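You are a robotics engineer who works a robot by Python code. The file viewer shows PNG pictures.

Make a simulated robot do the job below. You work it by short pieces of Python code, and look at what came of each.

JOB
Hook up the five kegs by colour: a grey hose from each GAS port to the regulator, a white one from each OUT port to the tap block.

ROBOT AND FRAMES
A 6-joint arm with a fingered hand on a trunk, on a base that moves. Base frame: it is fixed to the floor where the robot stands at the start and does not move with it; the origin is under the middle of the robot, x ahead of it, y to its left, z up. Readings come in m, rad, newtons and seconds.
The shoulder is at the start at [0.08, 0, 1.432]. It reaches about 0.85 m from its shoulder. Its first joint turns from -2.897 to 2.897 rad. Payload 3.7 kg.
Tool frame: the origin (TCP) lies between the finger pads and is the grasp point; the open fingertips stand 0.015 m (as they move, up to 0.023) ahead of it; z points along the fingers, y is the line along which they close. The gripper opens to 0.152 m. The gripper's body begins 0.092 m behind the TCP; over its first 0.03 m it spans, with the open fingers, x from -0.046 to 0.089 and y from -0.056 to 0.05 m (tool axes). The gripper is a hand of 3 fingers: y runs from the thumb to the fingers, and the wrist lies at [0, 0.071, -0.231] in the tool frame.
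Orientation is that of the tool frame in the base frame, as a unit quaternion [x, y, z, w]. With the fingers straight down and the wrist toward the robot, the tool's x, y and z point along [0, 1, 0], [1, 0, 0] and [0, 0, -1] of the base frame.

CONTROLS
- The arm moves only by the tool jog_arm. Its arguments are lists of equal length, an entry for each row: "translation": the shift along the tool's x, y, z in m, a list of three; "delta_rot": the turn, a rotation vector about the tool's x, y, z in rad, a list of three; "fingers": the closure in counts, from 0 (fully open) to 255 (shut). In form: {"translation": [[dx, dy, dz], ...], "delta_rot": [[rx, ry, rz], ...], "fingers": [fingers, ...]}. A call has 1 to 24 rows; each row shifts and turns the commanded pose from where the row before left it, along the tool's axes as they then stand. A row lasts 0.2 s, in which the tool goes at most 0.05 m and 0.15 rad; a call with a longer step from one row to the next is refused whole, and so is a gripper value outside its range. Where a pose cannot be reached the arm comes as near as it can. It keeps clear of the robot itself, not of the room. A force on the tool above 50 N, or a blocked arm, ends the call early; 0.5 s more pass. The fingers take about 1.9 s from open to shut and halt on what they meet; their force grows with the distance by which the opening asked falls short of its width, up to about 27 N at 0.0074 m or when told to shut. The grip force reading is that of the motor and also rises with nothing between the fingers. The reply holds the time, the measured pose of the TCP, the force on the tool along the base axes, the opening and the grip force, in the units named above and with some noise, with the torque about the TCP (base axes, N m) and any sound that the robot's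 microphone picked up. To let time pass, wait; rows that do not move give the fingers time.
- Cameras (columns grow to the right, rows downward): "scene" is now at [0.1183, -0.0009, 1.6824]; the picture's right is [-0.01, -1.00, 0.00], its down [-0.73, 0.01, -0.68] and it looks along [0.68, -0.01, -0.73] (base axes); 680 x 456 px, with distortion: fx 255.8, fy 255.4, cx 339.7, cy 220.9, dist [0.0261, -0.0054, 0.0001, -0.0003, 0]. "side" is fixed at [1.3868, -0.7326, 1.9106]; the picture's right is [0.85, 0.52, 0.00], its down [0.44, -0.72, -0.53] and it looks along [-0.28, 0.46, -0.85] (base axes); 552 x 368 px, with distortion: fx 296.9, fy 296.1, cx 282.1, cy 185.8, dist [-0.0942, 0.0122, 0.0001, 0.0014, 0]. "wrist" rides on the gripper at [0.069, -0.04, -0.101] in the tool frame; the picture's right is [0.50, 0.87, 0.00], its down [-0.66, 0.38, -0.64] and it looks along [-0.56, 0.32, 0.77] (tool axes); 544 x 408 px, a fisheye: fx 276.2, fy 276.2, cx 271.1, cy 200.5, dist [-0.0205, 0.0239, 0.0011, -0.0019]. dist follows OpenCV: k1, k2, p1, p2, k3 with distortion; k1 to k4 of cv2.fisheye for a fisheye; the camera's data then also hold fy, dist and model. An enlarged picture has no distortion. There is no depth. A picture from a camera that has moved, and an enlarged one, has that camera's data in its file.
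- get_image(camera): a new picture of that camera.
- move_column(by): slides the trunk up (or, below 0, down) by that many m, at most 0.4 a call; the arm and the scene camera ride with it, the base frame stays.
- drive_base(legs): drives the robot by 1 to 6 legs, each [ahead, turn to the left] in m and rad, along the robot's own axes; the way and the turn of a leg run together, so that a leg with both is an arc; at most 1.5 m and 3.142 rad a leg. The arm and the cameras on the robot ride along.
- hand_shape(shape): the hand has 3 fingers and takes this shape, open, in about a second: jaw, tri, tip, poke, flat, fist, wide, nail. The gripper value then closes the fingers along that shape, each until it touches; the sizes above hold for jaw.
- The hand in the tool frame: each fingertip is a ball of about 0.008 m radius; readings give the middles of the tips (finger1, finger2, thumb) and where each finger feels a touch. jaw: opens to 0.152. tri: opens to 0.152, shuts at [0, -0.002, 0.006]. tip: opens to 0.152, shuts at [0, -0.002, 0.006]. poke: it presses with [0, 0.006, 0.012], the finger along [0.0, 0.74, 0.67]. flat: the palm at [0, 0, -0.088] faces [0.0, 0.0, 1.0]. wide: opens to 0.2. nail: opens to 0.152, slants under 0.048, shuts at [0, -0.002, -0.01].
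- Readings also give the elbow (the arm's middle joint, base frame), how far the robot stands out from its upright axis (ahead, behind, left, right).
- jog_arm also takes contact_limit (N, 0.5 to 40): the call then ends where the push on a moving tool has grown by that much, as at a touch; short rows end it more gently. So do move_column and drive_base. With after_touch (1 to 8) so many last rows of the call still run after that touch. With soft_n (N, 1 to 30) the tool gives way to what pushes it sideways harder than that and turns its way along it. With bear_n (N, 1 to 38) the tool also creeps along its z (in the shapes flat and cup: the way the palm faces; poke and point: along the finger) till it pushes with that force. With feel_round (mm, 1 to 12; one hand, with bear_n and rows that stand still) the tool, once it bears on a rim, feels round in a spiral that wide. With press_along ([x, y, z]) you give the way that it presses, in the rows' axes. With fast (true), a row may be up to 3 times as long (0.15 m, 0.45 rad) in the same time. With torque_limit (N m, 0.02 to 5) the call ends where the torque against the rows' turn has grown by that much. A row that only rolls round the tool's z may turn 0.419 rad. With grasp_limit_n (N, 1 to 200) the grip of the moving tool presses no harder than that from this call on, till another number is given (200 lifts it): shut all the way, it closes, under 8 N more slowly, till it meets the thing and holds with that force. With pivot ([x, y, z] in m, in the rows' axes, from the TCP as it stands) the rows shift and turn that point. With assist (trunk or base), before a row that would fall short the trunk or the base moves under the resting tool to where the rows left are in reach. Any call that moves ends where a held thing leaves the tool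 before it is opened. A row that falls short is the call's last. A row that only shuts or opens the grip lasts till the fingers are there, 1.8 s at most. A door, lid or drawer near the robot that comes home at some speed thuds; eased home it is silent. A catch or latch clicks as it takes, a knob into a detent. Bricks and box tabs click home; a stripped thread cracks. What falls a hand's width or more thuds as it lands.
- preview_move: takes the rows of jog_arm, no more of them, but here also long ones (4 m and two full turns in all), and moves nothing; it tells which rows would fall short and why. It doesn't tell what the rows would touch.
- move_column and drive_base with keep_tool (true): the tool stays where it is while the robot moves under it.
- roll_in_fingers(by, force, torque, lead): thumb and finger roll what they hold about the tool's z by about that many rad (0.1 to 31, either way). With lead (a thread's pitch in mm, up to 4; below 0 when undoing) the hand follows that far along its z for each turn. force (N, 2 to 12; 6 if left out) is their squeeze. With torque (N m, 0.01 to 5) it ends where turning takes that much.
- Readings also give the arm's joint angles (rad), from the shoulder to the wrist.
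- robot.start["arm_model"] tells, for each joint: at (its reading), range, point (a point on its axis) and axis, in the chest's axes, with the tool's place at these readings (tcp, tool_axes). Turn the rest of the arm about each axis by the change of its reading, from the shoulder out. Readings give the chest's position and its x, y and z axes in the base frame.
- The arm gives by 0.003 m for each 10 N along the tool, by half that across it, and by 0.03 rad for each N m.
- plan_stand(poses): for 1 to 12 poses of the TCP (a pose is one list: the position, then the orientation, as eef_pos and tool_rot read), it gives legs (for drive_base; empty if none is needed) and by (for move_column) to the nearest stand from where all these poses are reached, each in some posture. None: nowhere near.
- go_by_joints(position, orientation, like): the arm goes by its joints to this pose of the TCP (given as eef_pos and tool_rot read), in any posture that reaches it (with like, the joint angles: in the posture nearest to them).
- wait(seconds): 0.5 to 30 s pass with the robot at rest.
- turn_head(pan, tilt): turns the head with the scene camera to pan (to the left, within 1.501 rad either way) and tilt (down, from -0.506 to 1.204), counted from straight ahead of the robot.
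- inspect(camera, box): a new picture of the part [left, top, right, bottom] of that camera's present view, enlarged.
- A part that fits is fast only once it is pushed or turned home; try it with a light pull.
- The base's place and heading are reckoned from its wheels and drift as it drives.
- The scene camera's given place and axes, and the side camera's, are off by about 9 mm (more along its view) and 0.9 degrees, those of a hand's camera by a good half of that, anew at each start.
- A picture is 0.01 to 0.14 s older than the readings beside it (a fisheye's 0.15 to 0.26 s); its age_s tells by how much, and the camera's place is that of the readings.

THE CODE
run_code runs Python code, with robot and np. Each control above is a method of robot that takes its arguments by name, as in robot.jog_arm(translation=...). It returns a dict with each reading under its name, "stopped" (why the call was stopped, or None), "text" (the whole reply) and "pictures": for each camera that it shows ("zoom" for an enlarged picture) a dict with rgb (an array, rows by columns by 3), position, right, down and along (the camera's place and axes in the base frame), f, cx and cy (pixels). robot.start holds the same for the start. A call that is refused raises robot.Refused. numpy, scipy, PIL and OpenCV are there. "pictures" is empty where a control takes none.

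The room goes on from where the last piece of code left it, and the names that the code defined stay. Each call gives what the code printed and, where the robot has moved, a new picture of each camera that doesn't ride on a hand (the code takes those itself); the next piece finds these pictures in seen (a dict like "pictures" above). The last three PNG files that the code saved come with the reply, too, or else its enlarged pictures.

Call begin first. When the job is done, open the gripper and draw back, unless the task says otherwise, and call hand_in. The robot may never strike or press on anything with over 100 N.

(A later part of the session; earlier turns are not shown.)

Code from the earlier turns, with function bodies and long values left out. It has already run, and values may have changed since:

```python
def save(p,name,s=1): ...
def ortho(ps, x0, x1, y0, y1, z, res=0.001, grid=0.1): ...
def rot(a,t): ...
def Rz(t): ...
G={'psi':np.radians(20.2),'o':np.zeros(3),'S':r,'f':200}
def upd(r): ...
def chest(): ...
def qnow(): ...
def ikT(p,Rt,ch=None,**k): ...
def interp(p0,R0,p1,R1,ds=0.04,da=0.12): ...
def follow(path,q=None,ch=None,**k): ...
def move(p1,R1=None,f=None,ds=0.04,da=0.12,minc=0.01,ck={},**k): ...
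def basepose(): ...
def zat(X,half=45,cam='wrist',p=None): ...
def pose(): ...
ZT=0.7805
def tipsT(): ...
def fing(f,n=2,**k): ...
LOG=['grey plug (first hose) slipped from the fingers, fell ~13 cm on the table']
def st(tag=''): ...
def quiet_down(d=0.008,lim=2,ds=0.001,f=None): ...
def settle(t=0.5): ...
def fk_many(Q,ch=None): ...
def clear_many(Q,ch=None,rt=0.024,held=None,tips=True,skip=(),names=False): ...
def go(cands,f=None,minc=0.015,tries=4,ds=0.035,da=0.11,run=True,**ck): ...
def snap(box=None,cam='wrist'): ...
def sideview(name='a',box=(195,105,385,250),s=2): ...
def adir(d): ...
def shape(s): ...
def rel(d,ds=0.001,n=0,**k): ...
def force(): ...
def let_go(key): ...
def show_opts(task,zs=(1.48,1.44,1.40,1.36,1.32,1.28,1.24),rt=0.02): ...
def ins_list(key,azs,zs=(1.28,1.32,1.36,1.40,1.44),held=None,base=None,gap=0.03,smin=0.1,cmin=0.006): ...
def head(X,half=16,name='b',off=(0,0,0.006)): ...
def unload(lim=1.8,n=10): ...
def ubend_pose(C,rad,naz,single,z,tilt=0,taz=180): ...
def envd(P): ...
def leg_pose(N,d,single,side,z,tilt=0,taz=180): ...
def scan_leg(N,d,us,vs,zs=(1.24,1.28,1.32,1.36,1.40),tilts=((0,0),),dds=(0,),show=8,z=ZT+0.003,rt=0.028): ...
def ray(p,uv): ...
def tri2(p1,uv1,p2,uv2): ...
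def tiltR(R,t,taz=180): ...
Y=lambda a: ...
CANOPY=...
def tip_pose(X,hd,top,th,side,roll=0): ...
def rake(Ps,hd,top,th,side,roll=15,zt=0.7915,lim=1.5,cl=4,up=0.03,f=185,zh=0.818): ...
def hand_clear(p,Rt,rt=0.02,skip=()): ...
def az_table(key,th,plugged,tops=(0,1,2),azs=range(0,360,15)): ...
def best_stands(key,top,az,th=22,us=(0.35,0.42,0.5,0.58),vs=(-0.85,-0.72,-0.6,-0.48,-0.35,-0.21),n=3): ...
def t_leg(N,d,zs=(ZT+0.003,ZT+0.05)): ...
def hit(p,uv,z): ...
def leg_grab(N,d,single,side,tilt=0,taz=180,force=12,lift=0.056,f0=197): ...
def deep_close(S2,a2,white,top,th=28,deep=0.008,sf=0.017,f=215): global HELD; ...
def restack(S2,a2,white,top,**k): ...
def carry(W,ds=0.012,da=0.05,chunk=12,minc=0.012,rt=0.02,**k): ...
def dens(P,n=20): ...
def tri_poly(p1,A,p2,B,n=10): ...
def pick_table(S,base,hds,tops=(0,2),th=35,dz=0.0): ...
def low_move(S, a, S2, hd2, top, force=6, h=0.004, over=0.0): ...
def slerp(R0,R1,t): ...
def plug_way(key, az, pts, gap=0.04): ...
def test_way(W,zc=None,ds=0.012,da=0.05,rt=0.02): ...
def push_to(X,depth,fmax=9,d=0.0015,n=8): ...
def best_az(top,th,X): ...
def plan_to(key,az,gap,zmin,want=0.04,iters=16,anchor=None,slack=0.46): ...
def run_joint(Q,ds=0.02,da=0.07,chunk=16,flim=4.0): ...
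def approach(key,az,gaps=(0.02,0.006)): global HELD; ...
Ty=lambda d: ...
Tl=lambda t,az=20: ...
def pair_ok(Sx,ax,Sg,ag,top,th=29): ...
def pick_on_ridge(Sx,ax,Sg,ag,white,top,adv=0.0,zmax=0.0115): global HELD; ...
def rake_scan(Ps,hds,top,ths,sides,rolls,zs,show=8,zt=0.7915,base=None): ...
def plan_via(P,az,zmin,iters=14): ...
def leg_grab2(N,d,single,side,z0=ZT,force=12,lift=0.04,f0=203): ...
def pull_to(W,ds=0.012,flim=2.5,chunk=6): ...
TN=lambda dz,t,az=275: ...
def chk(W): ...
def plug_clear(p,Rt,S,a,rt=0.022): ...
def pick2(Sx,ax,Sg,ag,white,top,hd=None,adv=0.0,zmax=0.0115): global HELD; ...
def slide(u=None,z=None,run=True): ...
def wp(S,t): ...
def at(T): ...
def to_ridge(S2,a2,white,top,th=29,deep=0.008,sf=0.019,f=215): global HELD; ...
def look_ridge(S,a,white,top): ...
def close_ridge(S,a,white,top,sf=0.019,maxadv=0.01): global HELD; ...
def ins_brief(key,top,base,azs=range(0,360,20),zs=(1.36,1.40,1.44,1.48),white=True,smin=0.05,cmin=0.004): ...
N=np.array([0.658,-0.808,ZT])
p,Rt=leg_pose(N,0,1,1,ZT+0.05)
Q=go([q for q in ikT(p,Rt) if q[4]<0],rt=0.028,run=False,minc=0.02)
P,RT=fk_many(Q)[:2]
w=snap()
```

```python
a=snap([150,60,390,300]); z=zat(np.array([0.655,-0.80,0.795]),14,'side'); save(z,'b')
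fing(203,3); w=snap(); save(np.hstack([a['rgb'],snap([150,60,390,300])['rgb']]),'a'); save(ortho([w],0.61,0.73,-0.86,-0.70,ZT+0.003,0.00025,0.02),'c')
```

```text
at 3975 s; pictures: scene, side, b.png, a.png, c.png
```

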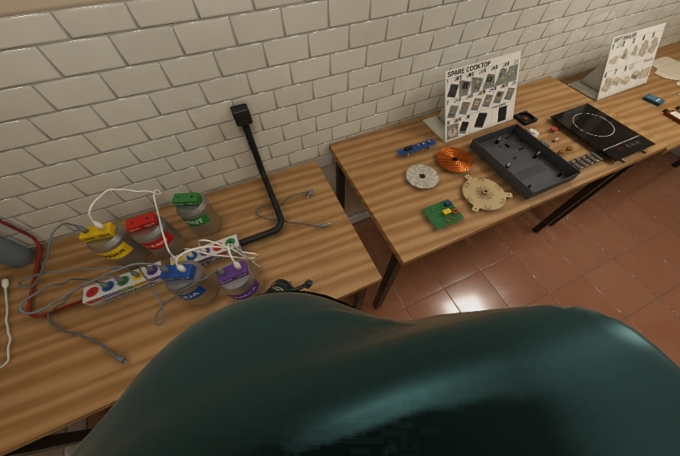

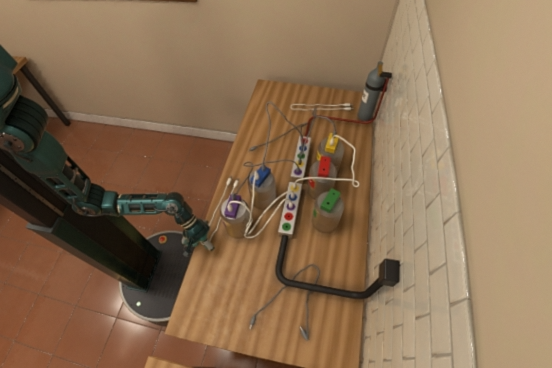

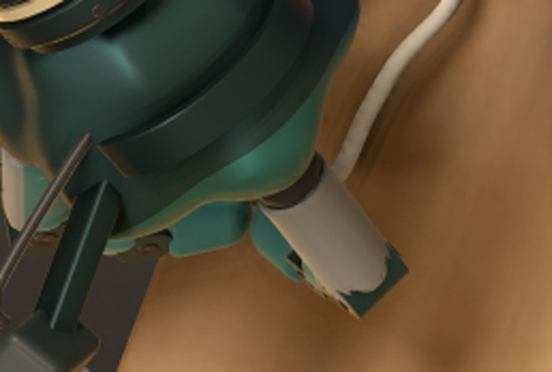

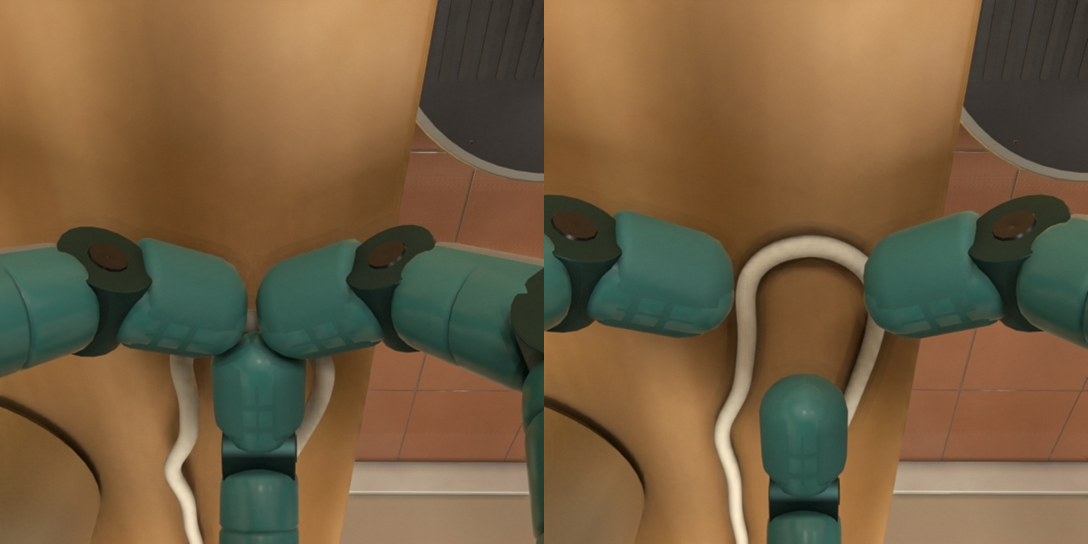

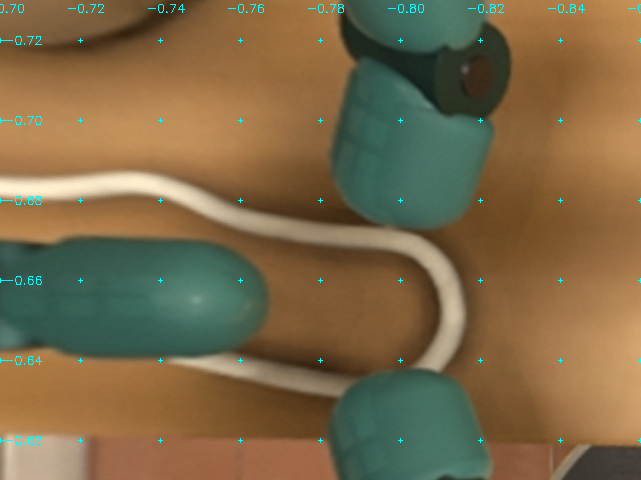

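```python
LOG.append('white hose bend let go from 3 cm')
leg_grab2(np.array([0.652,-0.813,ZT]),0,1,1,lift=0.025)
p0,R0=pose(); G['RA']=R0.copy()
W=[(p0+[0.01,-0.04,0.0],R0)]; chk(W); pull_to(W); settle(); save(snap(),'b',1.2); sideview('c',(180,165,290,275),1.3)
```

```text
down z 0.7779 tipz [0.788  0.7878 0.7877] r [0.0239 0.0232 0.0242] tz [-0.0101 -0.0099 -0.0096] [True, True, False] chord None 0.0309 0.1 [-0.7, -0.4, 1.5]
shut z 0.7795 tipz [0.7884 0.7884 0.788 ] r [0.0112 0.0109 0.0092] tz [-0.009  -0.0089 -0.0085] [False, True, False] chord None 0.0002 11.9 [0.8, -0.4, 2.5]
lifted z 0.8026 tipz [0.8116 0.8115 0.8111] r [0.0112 0.0109 0.0092] tz [-0.009  -0.0089 -0.0085] [False, False, False] chord None 0.0 11.9 [-0.1, 0.0, -0.5]
(0.0082, 'table', 'f1tip', 0) (array([-0.21, -0.15,  1.52, -0.59, -0.91, -2.26]), array([-0.09, -0.14,  1.52, -0.53, -0.85, -2.13]))
[(0.41, 0.9, 0.0)] [-0.09 -0.14  1.52 -0.54 -0.85 -2.26]
at 3986 s; pictures: scene, side, a.png, b.png, c.png
```

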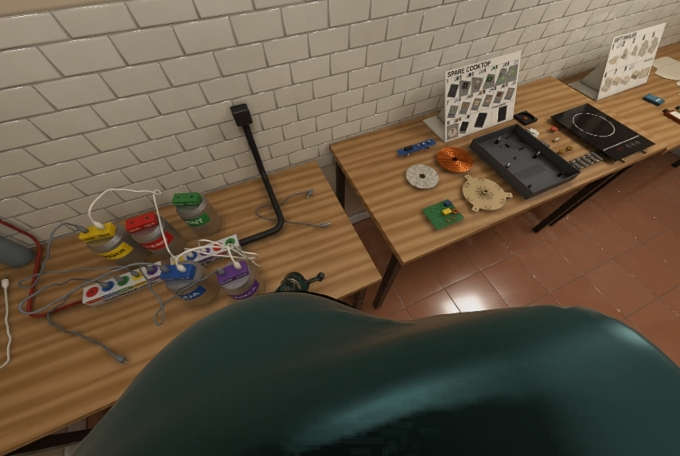

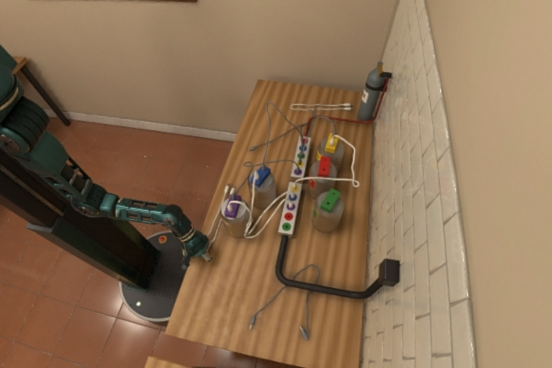

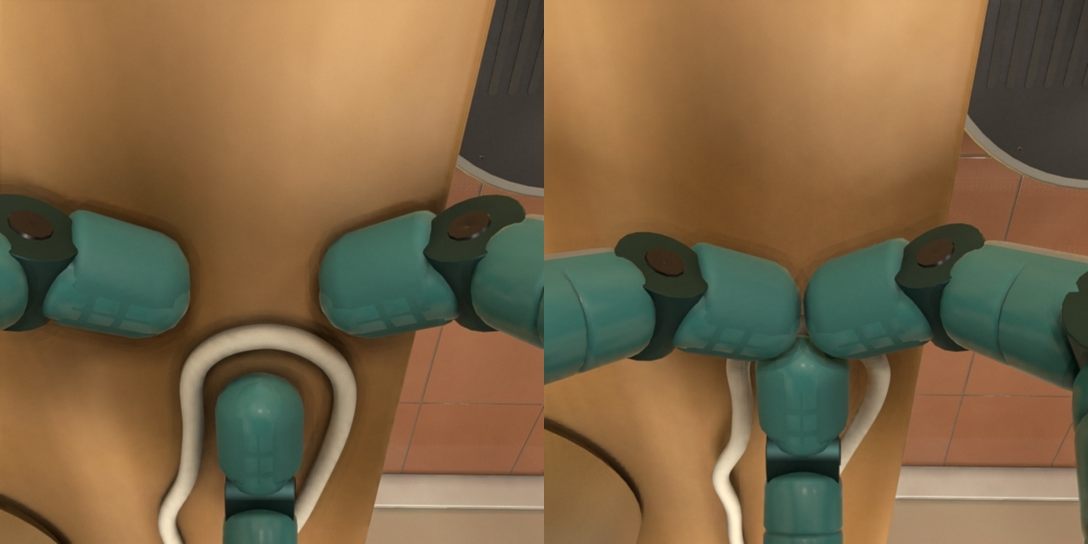

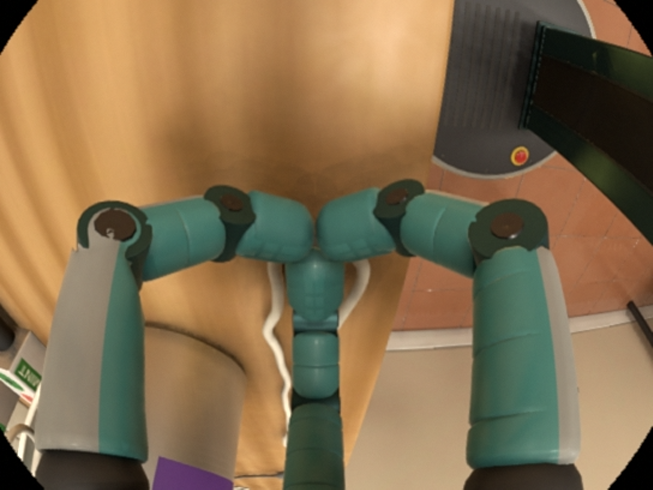

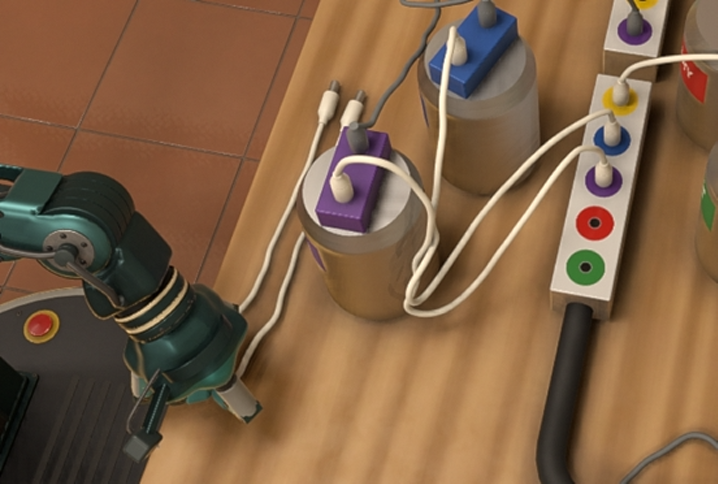

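```python
TA=lambda dz,t,az=-20: rot(adir(az+90),np.radians(-t))@Rz(np.radians(dz))@G['RA']
print(TA(0,20)[:,2])
W1=[((0.69,-0.98,0.83),TA(0,0)),((0.77,-1.07,0.92),TA(10,0))]
W2=[((0.80,-1.06,1.04),TA(10,10)),((0.82,-1.04,1.12),TA(0,20))]
W3=[((0.81,-1.03,1.12),TA(-60,20)),((0.81,-1.02,1.12),TA(-120,20)),((0.82,-1.02,1.12),TA(-200,20))]
W4=[((0.84,-0.98,1.02),TA(-205,10)),((0.87,-0.89,0.90),TA(-205,0))]
chk(W1); chk(W1+W2); chk(W1+W2+W3); chk(W1+W2+W3+W4)
pull_to(W1); settle(); save(snap(),'a',1.2); sideview('b',(160,190,310,350),1.3)
```

```text
[ 0.32604372 -0.11845215 -0.93790435]
('limit', 11, array([ 0.42,  0.01,  1.53, -0.08, -0.84, -3.02])) None
('limit', 11, array([ 0.42,  0.01,  1.53, -0.08, -0.84, -3.02])) None
('limit', 11, array([ 0.42,  0.01,  1.53, -0.08, -0.84, -3.02])) None
('limit', 11, array([ 0.42,  0.01,  1.53, -0.08, -0.84, -3.02])) None
Traceback (most recent call last):
  File "code533", line 8, in <module>
    pull_to(W1); settle(); save(snap(),'a',1.2); sideview('b',(160,190,310,350),1.3)
    ~~~~~~~^^^^
  File "code482", line 6, in pull_to
    if qs is None or wv[0]<0.008 or min(q[1] for q in qs)<-0.32: raise Exception('bad %s'%(wv,))
                                                                 ^^^^^^^^^^^^^^^^^^^^^^^^^^^^^^^
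Exception: bad ('limit', 13, array([ 0.43,  0.03,  1.53, -0.06, -0.85, -3.05]))
at 3986 s; pictures: none, as the robot has not moved
```

```python
W1=[((0.69,-0.98,0.83),TA(-15,0)),((0.77,-1.07,0.92),TA(-25,0))]
W2=[((0.80,-1.06,1.04),TA(-30,10)),((0.82,-1.04,1.12),TA(-40,20))]
W3=[((0.81,-1.02,1.12),TA(-120,20)),((0.82,-1.02,1.12),TA(-200,20))]
W4=[((0.84,-0.98,1.02),TA(-205,10)),((0.87,-0.89,0.90),TA(-205,0))]
chk(W1); chk(W1+W2); chk(W1+W2+W3); chk(W1+W2+W3+W4)
pull_to(W1); settle(); save(snap(),'a',1.2); sideview('b',(160,190,310,350),1.3)
```

```text
(0.0106, 'table', 'f1tip', 0) (array([-0.04, -0.14,  1.42, -0.52, -1.12, -2.55]), array([ 0.45,  0.3 ,  1.53, -0.37, -0.85, -2.29]))
(0.0106, 'table', 'f1tip', 0) (array([-0.04, -0.14,  1.42, -0.57, -1.55, -2.55]), array([ 0.45,  0.4 ,  1.97, -0.37, -0.85, -2.29]))
('limit', 53, array([ 0.24,  0.54,  1.79, -0.83, -2.04, -1.67])) None
('limit', 53, array([ 0.24,  0.54,  1.79, -0.83, -2.04, -1.67])) None
[(0.44, 0.6, 0.0), (0.47, 1.3, 0.0), (0.49, 0.6, 0.0), (0.51, 0.6, 0.0)] [ 0.45  0.3   1.42 -0.38 -1.13 -2.54]
at 3993 s; pictures: scene, side, a.png, b.png
```

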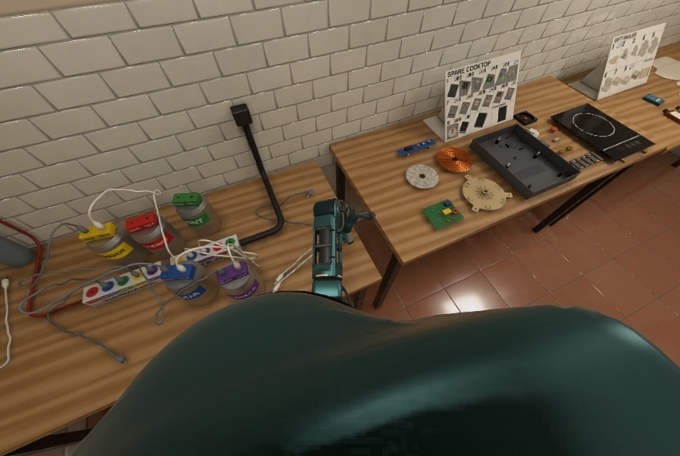

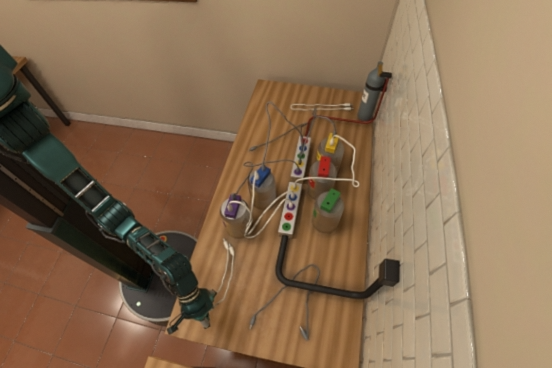

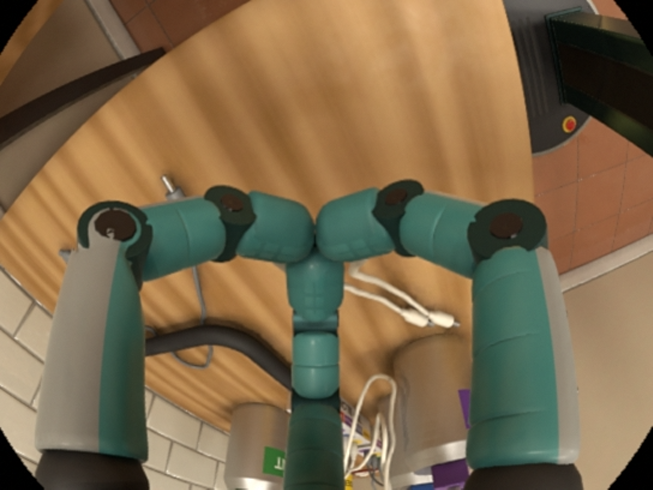

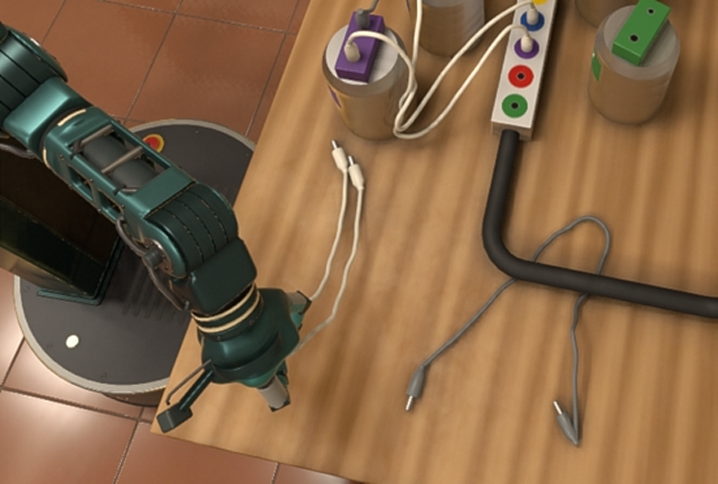

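```python
for t in (30,38,45):
    W2=[((0.80,-1.06,1.04),TA(-30,15)),((0.83,-1.04,1.115),TA(-50,t))]
    W3=[((0.83,-1.02,1.115),TA(-120,t)),((0.83,-1.02,1.115),TA(-200,t))]
    W4=[((0.84,-0.98,1.02),TA(-205,t-12)),((0.87,-0.89,0.90),TA(-205,15))]
    print(t); chk(W2+W3); chk(W2+W3+W4)
```

```text
30
('limit', 35, array([ 0.23,  0.49,  1.82, -0.78, -2.03, -1.35])) None
('limit', 35, array([ 0.23,  0.49,  1.82, -0.78, -2.03, -1.35])) None
38
('limit', 40, array([ 0.23,  0.42,  1.9 , -0.72, -2.03, -1.14])) None
('limit', 40, array([ 0.23,  0.42,  1.9 , -0.72, -2.03, -1.14])) None
45
('limit', 46, array([ 0.23,  0.37,  1.96, -0.63, -2.03, -0.9 ])) None
('limit', 46, array([ 0.23,  0.37,  1.96, -0.63, -2.03, -0.9 ])) None
at 3993 s; pictures: none, as the robot has not moved
```

```python
c,C=chest()
for ub in (0.29,0.22,0.16):
  ch=(c+C[:,0]*(ub-basepose()[0]),C)
  for z in (1.09,1.115):
    row=[]
    for dz in (-50,-90,-130,-170,-205):
        ok=None
        for t in range(0,70,5):
            Q=[q for q in ikT(np.array([0.83,-1.02,z]),TA(dz,t),ch) if -1.93<q[4]<0 and q[2]>0.6]
            if Q: ok=(t,Q[0][5].round(1)); break
        row.append('%d:%s'%(dz,ok))
    print(ub,z,' '.join(row))
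```

```text
0.29 1.09 -50:(0, np.float64(-2.2)) -90:(30, np.float64(-1.4)) -130:(55, np.float64(-0.6)) -170:(60, np.float64(-0.0)) -205:(55, np.float64(0.5))
0.29 1.115 -50:(0, np.float64(-2.3)) -90:(35, np.float64(-1.4)) -130:(60, np.float64(-0.6)) -170:(65, np.float64(-0.0)) -205:(60, np.float64(0.5))
0.22 1.09 -50:(0, np.float64(-2.1)) -90:(0, np.float64(-1.4)) -130:(50, np.float64(-0.6)) -170:(55, np.float64(0.0)) -205:(50, np.float64(0.6))
0.22 1.115 -50:(0, np.float64(-2.1)) -90:(20, np.float64(-1.4)) -130:(55, np.float64(-0.6)) -170:(60, np.float64(0.0)) -205:(55, np.float64(0.6))
0.16 1.09 -50:(5, np.float64(-1.9)) -90:(20, np.float64(-1.2)) -130:(25, np.float64(-0.5)) -170:(45, np.float64(0.1)) -205:(25, np.float64(0.6))
0.16 1.115 -50:(5, np.float64(-1.9)) -90:(15, np.float64(-1.2)) -130:(45, np.float64(-0.5)) -170:(50, np.float64(0.1)) -205:(40, np.float64(0.6))
at 3993 s; pictures: none, as the robot has not moved
```

```python
def chk_from(p,Rt,W,ch=None,rt=0.012):
    q=[q for q in ikT(p,Rt,ch) if q[4]<0]
    if not q: print('start unreachable'); return
    path=[]
    for p1,R1 in W: path+=interp(p,Rt,np.array(p1,float),R1,0.014,0.05); p,Rt=np.array(p1,float),R1
    qs,wv=follow(path,q=q[0],ch=ch,rt=rt); print(q[0].round(2),wv,None if qs is None else (np.array(qs).min(0).round(2),np.array(qs).max(0).round(2)))
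N=np.array([0.78,-1.08,ZT]); pB,RB=leg_pose(N,10,2,1,ZT+0.0)
TB=lambda dz,t,az=-20: rot(adir(az+90),np.radians(-t))@Rz(np.radians(dz))@RB
c,C=chest()
for ub,zc in ((0.29,1.48),(0.36,1.48),(0.36,1.42),(0.42,1.48)):
    ch=(c+C[:,0]*(ub-basepose()[0])+[0,0,zc-c[2]],C); print(ub,zc)
    W=[((0.80,-1.08,0.85),TB(10,5)),((0.84,-1.07,0.95),TB(35,20)),((0.87,-1.05,1.04),TB(70,30)),((0.86,-1.02,1.10),TB(105,25)),((0.84,-1.0,1.10),TB(140,15)),((0.86,-0.95,1.02),TB(145,5)),((0.88,-0.86,0.85),TB(145,0))]
    chk_from(pB,RB,W,ch)
```

```text
0.29 1.48
start unreachable
0.36 1.48
start unreachable
0.36 1.42
start unreachable
0.42 1.48
start unreachable
at 3993 s; pictures: none, as the robot has not moved
```

```python
res=scan_leg(N,10,(0.29,0.36,0.42),(-0.844,),zs=(1.28,1.32,1.36,1.40,1.44,1.48),show=12)
for x in res:
    if x[2]==1 and x[1] in (0,2): print(x[1],x[6:])
```

```text
(0.8, 2, -1, 0, 0, 0, 0.42, -0.844, 1.48, 0.4, (0.1176, 'self', 'elbow'), [0.55, 0.15, 1.02, -0.73, -0.81, -1.88])
(0.8, 1, 1, 0, 0, 0, 0.42, -0.844, 1.48, 0.34, (0.1002, 'self', 'elbow'), [0.79, 0.11, 1.07, 0.51, -0.6, 2.37])
(0.8, 0, -1, 0, 0, 0, 0.42, -0.844, 1.44, 0.43, (0.1274, 'self', 'elbow'), [0.89, 0.24, 1.06, 0.71, -1.38, 1.38])
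(0.78, 0, 1, 0, 0, 0, 0.42, -0.844, 1.44, 0.28, (0.1476, 'table2', 'tk1'), [0.52, 0.35, 0.9, -0.65, -1.53, -1.1])
0 (0.42, -0.844, 1.44, 0.28, (0.1476, 'table2', 'tk1'), [0.52, 0.35, 0.9, -0.65, -1.53, -1.1])
0 (0.36, -0.844, 1.4, 0.2, (0.1476, 'table2', 'tk1'), [0.45, 0.51, 0.79, -0.63, -1.61, -1.08])
0 (0.42, -0.844, 1.4, 0.16, (0.1476, 'table2', 'tk1'), [0.52, 0.29, 1.15, -0.65, -1.69, -1.22])
at 3993 s; pictures: none, as the robot has not moved
```

```python
N=np.array([0.77,-1.07,ZT]); pB,RB=leg_pose(N,10,0,1,ZT+0.0)
for ub,zc in ((0.36,1.42),(0.42,1.44),(0.42,1.46),(0.46,1.48)):
    ch=(c+C[:,0]*(ub-basepose()[0])+[0,0,zc-c[2]],C); print(ub,zc)
    W=[((0.79,-1.07,0.85),TB(10,5)),((0.84,-1.06,0.95),TB(35,20)),((0.87,-1.03,1.04),TB(65,25)),((0.86,-1.0,1.10),TB(95,22)),((0.85,-0.99,1.10),TB(112,15)),((0.86,-0.95,1.02),TB(118,5)),((0.88,-0.86,0.85),TB(130,0))]
    chk_from(pB,RB,W,ch)
```

```text
0.36 1.42
[ 0.46  0.52  0.68 -0.62 -1.54 -1.  ] ('limit', 45, array([ 0.32,  0.31,  2.24, -0.13, -1.6 , -3.01])) None
0.42 1.44
[ 0.53  0.31  0.94 -0.65 -1.55 -1.09] ('limit', 44, array([ 0.39,  0.13,  2.42, -0.1 , -1.57, -3.01])) None
0.42 1.46
[ 0.53  0.36  0.77 -0.65 -1.45 -1.02] ('limit', 45, array([ 0.4 ,  0.09,  2.38, -0.07, -1.51, -3.05])) None
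0.46 1.48
[ 0.59  0.27  0.83 -0.67 -1.4  -1.05] ('limit', 44, array([ 0.46, -0.07,  2.45, -0.04, -1.41, -3.05])) None
at 3993 s; pictures: none, as the robot has not moved
```

```python
pB,RB=leg_pose(N,10,1,1,ZT+0.0)
for ub,zc in ((0.29,1.44),(0.36,1.46),(0.36,1.48),(0.42,1.48)):
    ch=(c+C[:,0]*(ub-basepose()[0])+[0,0,zc-c[2]],C); print(ub,zc)
    W=[((0.79,-1.07,0.85),TB(10,10)),((0.84,-1.06,0.95),TB(35,38)),((0.88,-1.03,1.04),TB(65,58)),((0.88,-1.0,1.10),TB(100,68)),((0.86,-0.99,1.10),TB(120,68)),((0.87,-0.95,1.02),TB(135,55)),((0.88,-0.90,0.92),TB(140,35)),((0.885,-0.85,0.81),TB(140,10))]
    chk_from(pB,RB,W,ch)
```

```text
0.29 1.44
[ 0.56  0.39  0.82  0.24 -0.53  2.78] ('reach', 75) None
0.36 1.46
[ 0.67  0.2   1.03  0.36 -0.58  2.61] ('reach', 77) None
0.36 1.48
[ 0.67  0.24  0.87  0.43 -0.48  2.52] ('reach', 76) None
0.42 1.48
[ 0.8   0.08  1.1   0.5  -0.59  2.38] (-0.0025, 'table', 'f2tip', 0) (array([ 0.16, -0.24,  0.81,  0.42, -1.63,  0.47]), array([ 0.92,  0.38,  2.25,  1.31, -0.63,  2.34]))
at 3993 s; pictures: none, as the robot has not moved
```

```python
slide(z=1.42)
W=[((0.77,-1.085,0.85),TA(-18,0)),((0.77,-1.09,0.80),TA(-12,0))]
chk(W); pull_to(W); quiet_down(0.012,2,0.003); st('low')
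fing(203,3); rel([0,0,0.05],0.01); settle(); w=snap(); save(w,'a',1.2); sideview('b',(160,210,290,350),1.3)
```

```text
slide (0.164, 'table', 'f2m', 0) [ 0.45  0.31  1.56 -0.36 -1.26 -2.6 ]
slid z 0.9208 tipz [0.9298 0.9297 0.9294] r [0.0112 0.0109 0.0092] tz [-0.009  -0.0089 -0.0085] [False, False, False] chord None 0.0 11.8 [0.4, -0.1, 0.5]
[ 0.289 -0.843  0.025] [ 0.286 -0.847  1.422] [0.0003 0.0003 0.0003]
(0.0056, 'table', 'f1tip', 9) (array([ 0.46,  0.31,  1.02, -0.34, -1.21, -2.8 ]), array([ 0.53,  0.36,  1.52, -0.22, -0.7 , -2.61]))
Traceback (most recent call last):
  File "code541", line 3, in <module>
    chk(W); pull_to(W); quiet_down(0.012,2,0.003); st('low')
            ~~~~~~~^^^
  File "code482", line 6, in pull_to
    if qs is None or wv[0]<0.008 or min(q[1] for q in qs)<-0.32: raise Exception('bad %s'%(wv,))
                                                                 ^^^^^^^^^^^^^^^^^^^^^^^^^^^^^^^
Exception: bad (0.0056, 'table', 'f1tip', 11)
at 3995 s; pictures: scene, side
```

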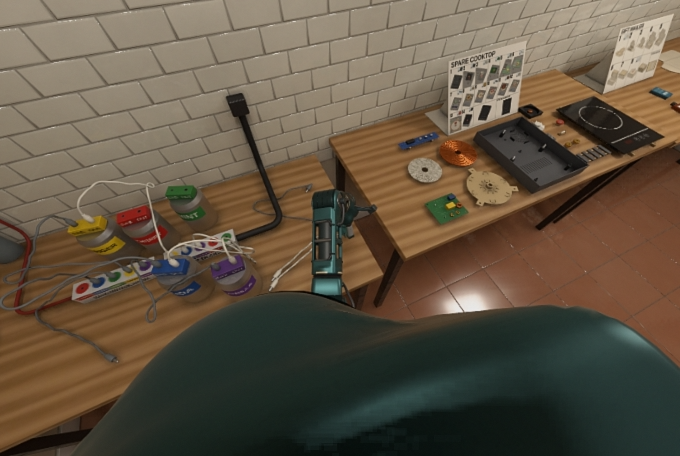

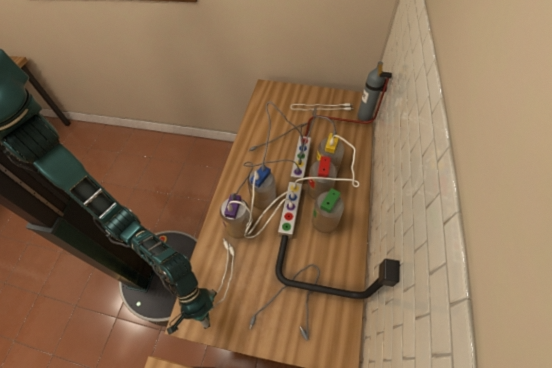

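```python
W=[((0.77,-1.085,0.85),TA(-18,0)),((0.77,-1.09,0.806),TA(-12,0))]
pull_to(W); quiet_down(0.02,2,0.003); st('low')
fing(203,3); rel([0,0,0.05],0.01); settle(); w=snap(); save(w,'a',1.2); sideview('b',(160,210,290,350),1.3); save(ortho([w],0.70,0.84,-1.14,-0.96,ZT+0.003,0.00025,0.02),'c')
```

```text
[(0.52, 0.5, 0.0), (0.53, 0.5, 0.0)] [ 0.54  0.34  1.07 -0.21 -0.74 -2.82]
low z 0.7865 tipz [0.7954 0.7953 0.795 ] r [0.0112 0.0109 0.0092] tz [-0.009  -0.0089 -0.0085] [False, False, False] chord None 0.0 12.3 [0.2, -0.1, -0.6]
at 4003 s; pictures: scene, side, a.png, b.png, c.png
```

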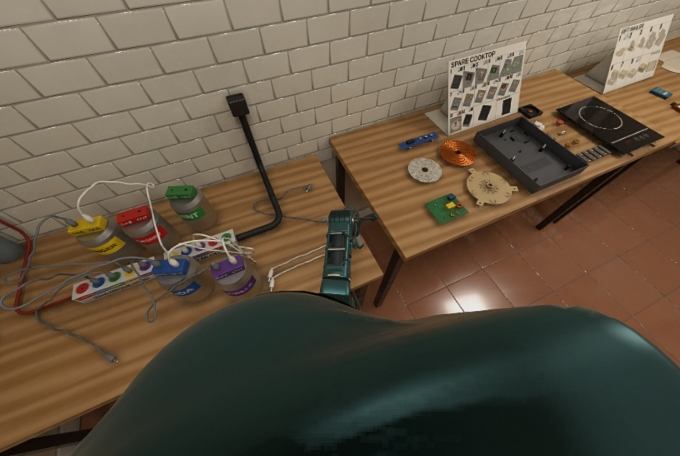

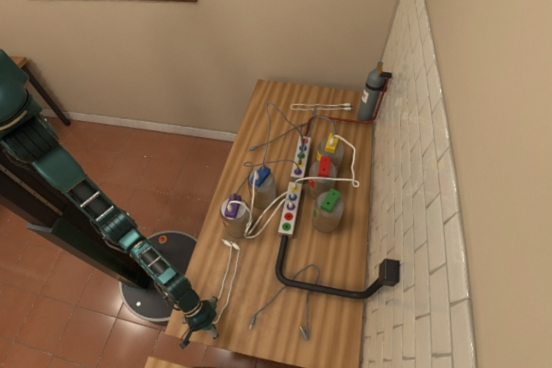

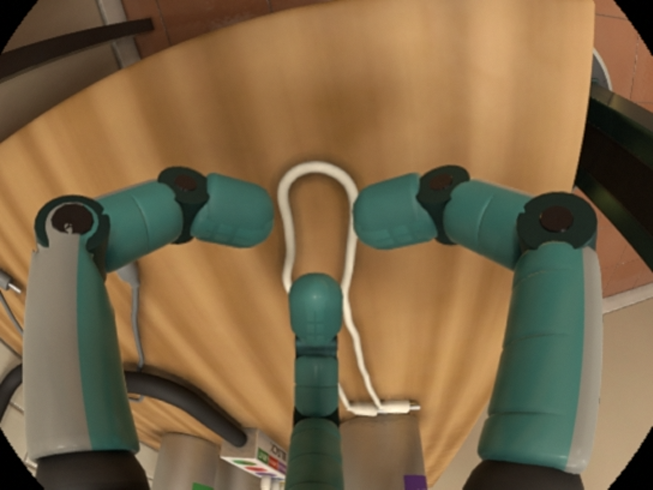

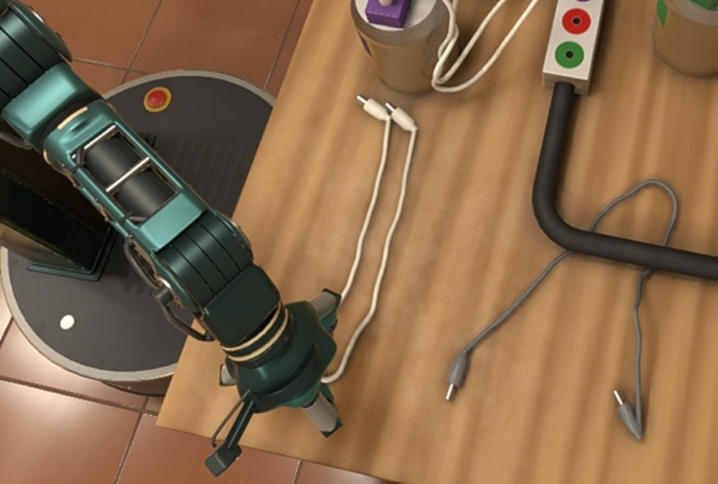

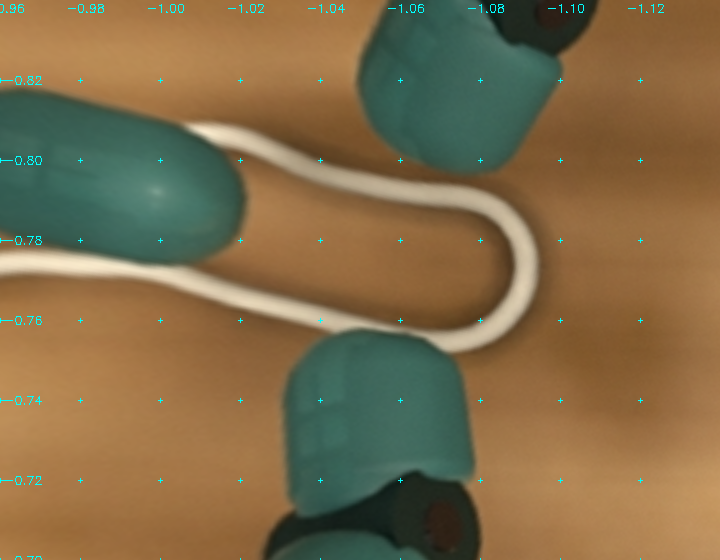

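```python
N=np.array([0.771,-1.091,ZT]); p,Rt=leg_pose(N,-8,0,1,ZT+0.055)
p0,R0=pose(); move(p0+[0,0,0.01],Rz(np.radians(-30))@R0,ck={'rt':0.028}); slide(u=0.42)
move(p,Rt,ds=0.02,da=0.12,ck={'rt':0.028}); settle(); print(qnow().round(2),tipsT().round(3))
w=snap(); save(w,'a',1.2); save(ortho([w],0.70,0.84,-1.14,-0.96,ZT+0.003,0.00025,0.02),'c')
```

```text
slide (0.0898, 'table', 'f1m', 0) [ 0.64  0.02  1.66 -0.44 -1.12 -2.43]
slid z 0.8462 tipz [0.8556 0.8559 0.8541] r [0.0242 0.0244 0.0239] tz [-0.0095 -0.0097 -0.0079] [False, False, False] chord None 0.0315 0.1 [-0.2, 0.1, 0.0]
[ 0.423 -0.844  0.027] [ 0.42  -0.845  1.423] [ 0.0022  0.0004 -0.0002]
[ 0.61  0.33  1.21 -0.6  -1.91 -1.06] [[ 0.774 -1.067  0.844]
 [ 0.79  -1.106  0.844]
 [ 0.748 -1.1    0.843]]
at 4012 s; pictures: scene, side, a.png, c.png
```

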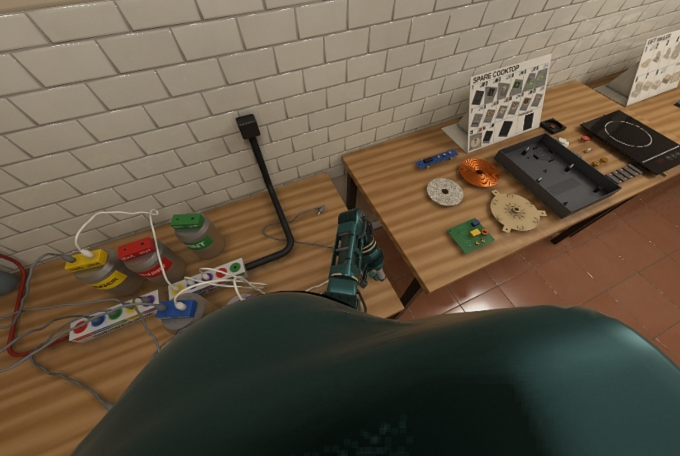

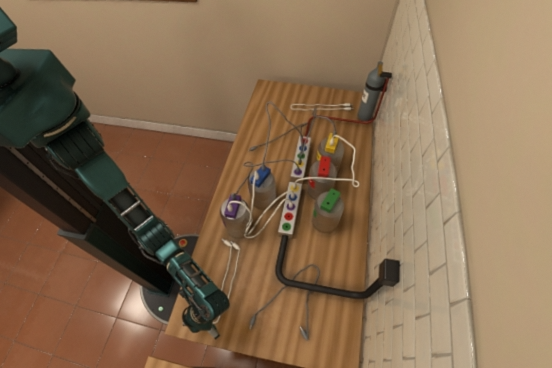

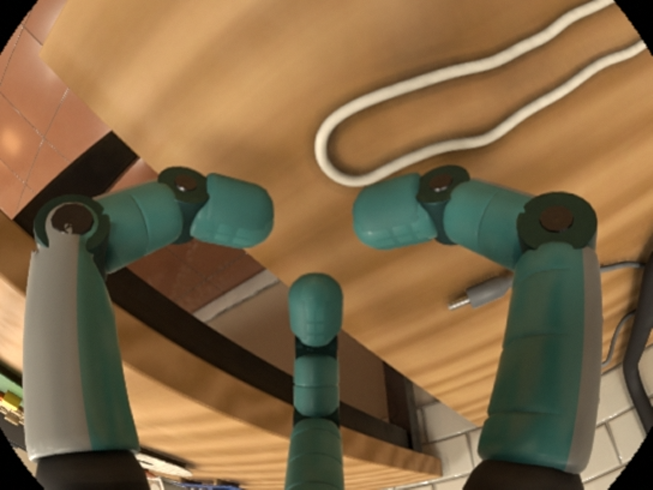

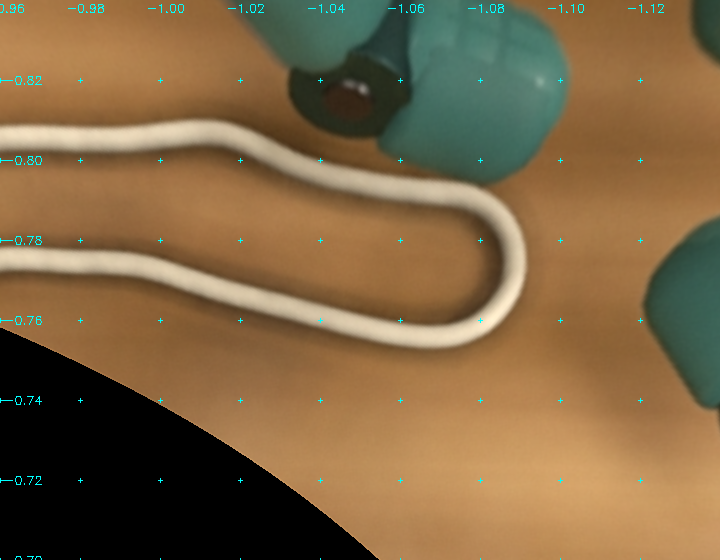

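```python
leg_grab2(np.array([0.772,-1.088,ZT]),-8,0,1,lift=0.02)
RB=leg_pose(N,10,0,1,ZT)[1]
slide(z=1.48)
W1=[((0.79,-1.09,0.85),TB(-5,8)),((0.84,-1.08,0.95),TB(25,22)),((0.87,-1.05,1.04),TB(60,27))]
W2=[((0.86,-1.03,1.10),TB(88,24)),((0.85,-1.02,1.10),TB(98,18))]
W3=[((0.86,-0.97,1.02),TB(108,8)),((0.88,-0.87,0.85),TB(128,0))]
chk(W1); chk(W1+W2); chk(W1+W2+W3)
```

```text
down z 0.7784 tipz [0.7878 0.7881 0.7885] r [0.0235 0.0244 0.0247] tz [-0.0095 -0.0097 -0.0101] [False, True, True] chord 41.5 0.0311 0.0 [-0.2, 0.3, 0.8]
shut z 0.7787 tipz [0.7867 0.7877 0.7877] r [0.0107 0.0102 0.0093] tz [-0.0081 -0.009  -0.0091] [False, True, False] chord None 0.0008 11.5 [0.0, -0.3, 2.9]
lifted z 0.799 tipz [0.8071 0.8081 0.8081] r [0.0107 0.0102 0.0093] tz [-0.0081 -0.009  -0.0091] [False, False, False] chord None 0.0003 12.3 [-0.1, 0.7, 1.1]
slide (0.0426, 'table', 'tm', 0) [ 0.61  0.54  0.44 -0.56 -1.44 -0.76]
slid z 0.7986 tipz [0.8067 0.8076 0.8077] r [0.0107 0.0102 0.0093] tz [-0.0081 -0.009  -0.0091] [False, False, False] chord None 0.0003 12.0 [0.1, 0.2, -0.7]
[ 0.423 -0.844  0.027] [ 0.421 -0.844  1.479] [ 0.0015 -0.0008 -0.0004]
(0.0126, 'table', 'ttip', 0) (array([ 0.4 , -0.  ,  0.67, -0.67, -1.6 , -2.02]), array([ 0.6 ,  0.44,  2.06, -0.57, -1.24, -0.84]))
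(0.0126, 'table', 'ttip', 0) (array([ 0.4 , -0.01,  0.67, -0.67, -1.6 , -2.85]), array([ 0.6 ,  0.44,  2.32, -0.18, -1.23, -0.84]))
(0.0126, 'table', 'ttip', 0) (array([ 0.07, -0.02,  0.67, -0.67, -1.6 , -2.91]), array([ 0.6 ,  0.44,  2.32, -0.15, -0.79, -0.84]))
at 4023 s; pictures: scene, side, a.png
```

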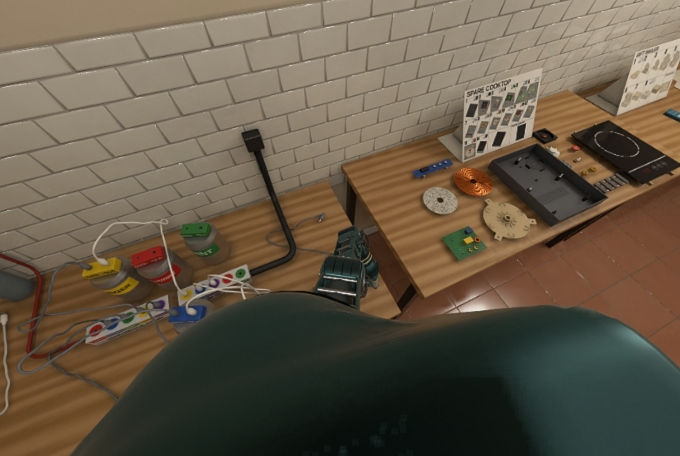

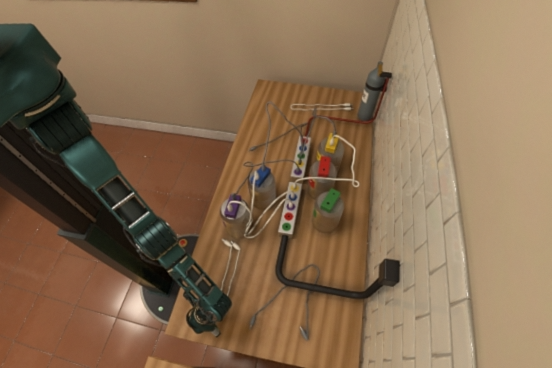

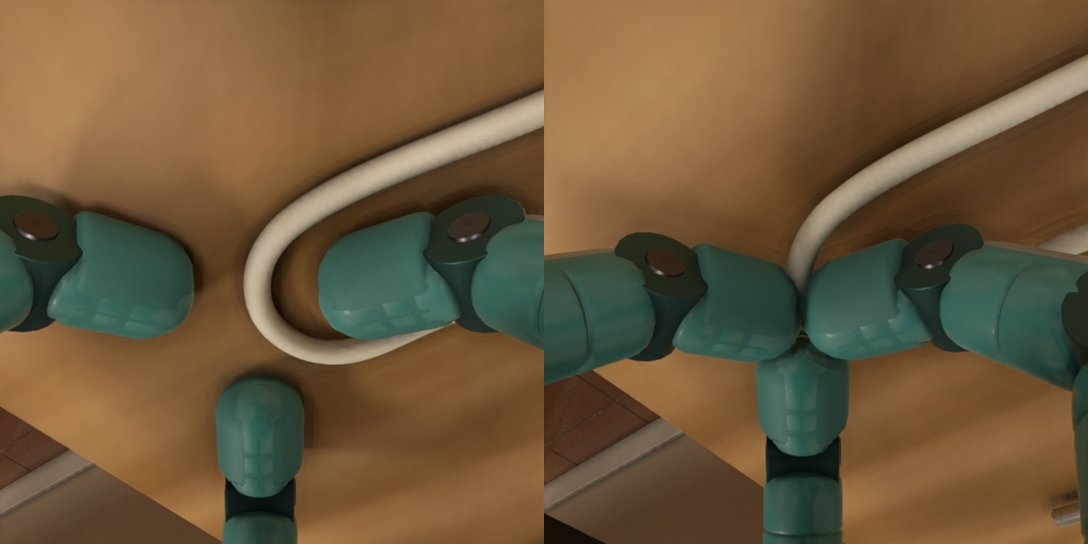

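```python
pull_to(W1); a=snap(); pull_to(W2); settle(2.0); save(np.hstack([a['rgb'],snap()['rgb']]),'a',1.0); G['p']=snap((170,230,310,355),'side'); save(G['p'],'b',1.3)
```

```text
[(0.52, 0.8, 0.0003), (0.51, 0.9, 0.0003), (0.5, 0.8, 0.0003), (0.49, 1.3, 0.0003), (0.49, 0.7, 0.0003), (0.49, 1.0, 0.0003)] [ 0.4  -0.    2.06 -0.61 -1.24 -2.02]
[(0.49, 1.2, 0.0003), (0.49, 0.7, 0.0002), (0.49, 0.7, 0.0002)] [ 0.46  0.04  2.33 -0.17 -1.38 -2.86]
at 4039 s; pictures: scene, side, a.png, b.png
```

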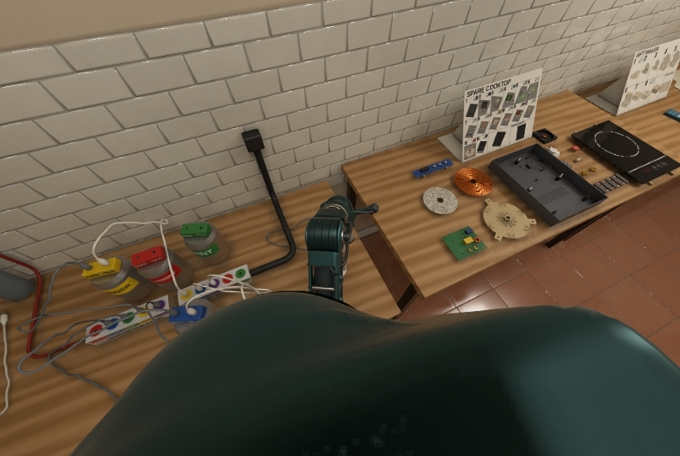

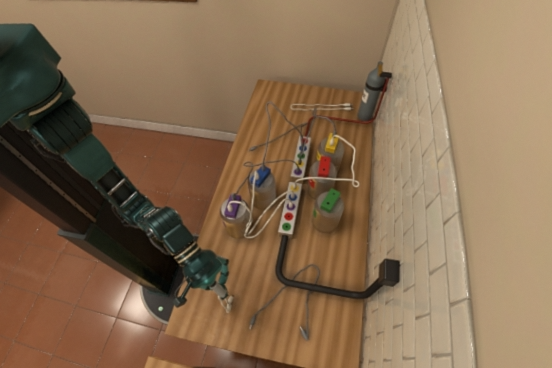

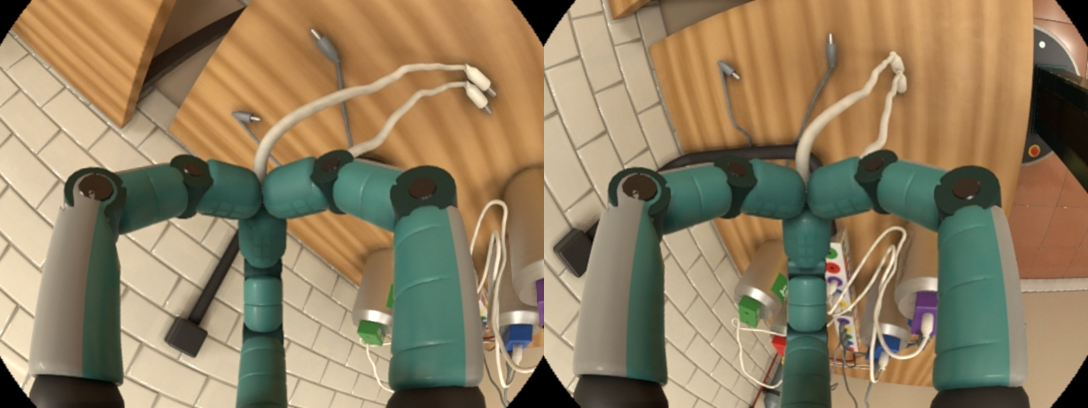

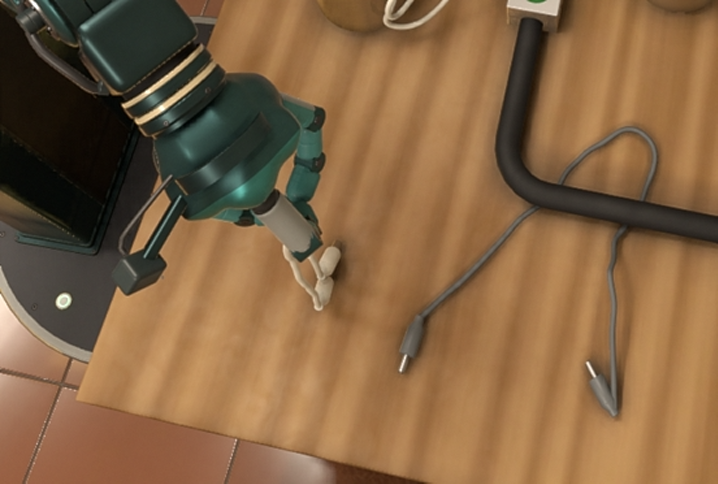

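```python
W=[((0.845,-1.03,1.125),TB(96,18)),((0.80,-1.10,1.125),TB(86,20,-30))]
chk(W); pull_to(W); settle(2.0); w=snap(); save(w,'a',1.2); G['p']=snap((150,260,290,368),'side'); save(G['p'],'b',1.3)
```

```text
(0.2221, 'plugPo', 'elbow', 0) (array([ 0.47,  0.06,  2.35, -0.17, -1.48, -2.89]), array([ 0.73,  0.09,  2.39, -0.11, -1.43, -2.86]))
[(0.54, 0.7, 0.0002), (0.58, 1.1, 0.0002)] [ 0.72  0.08  2.38 -0.12 -1.44 -2.89]
at 4044 s; pictures: scene, side, a.png, b.png
```

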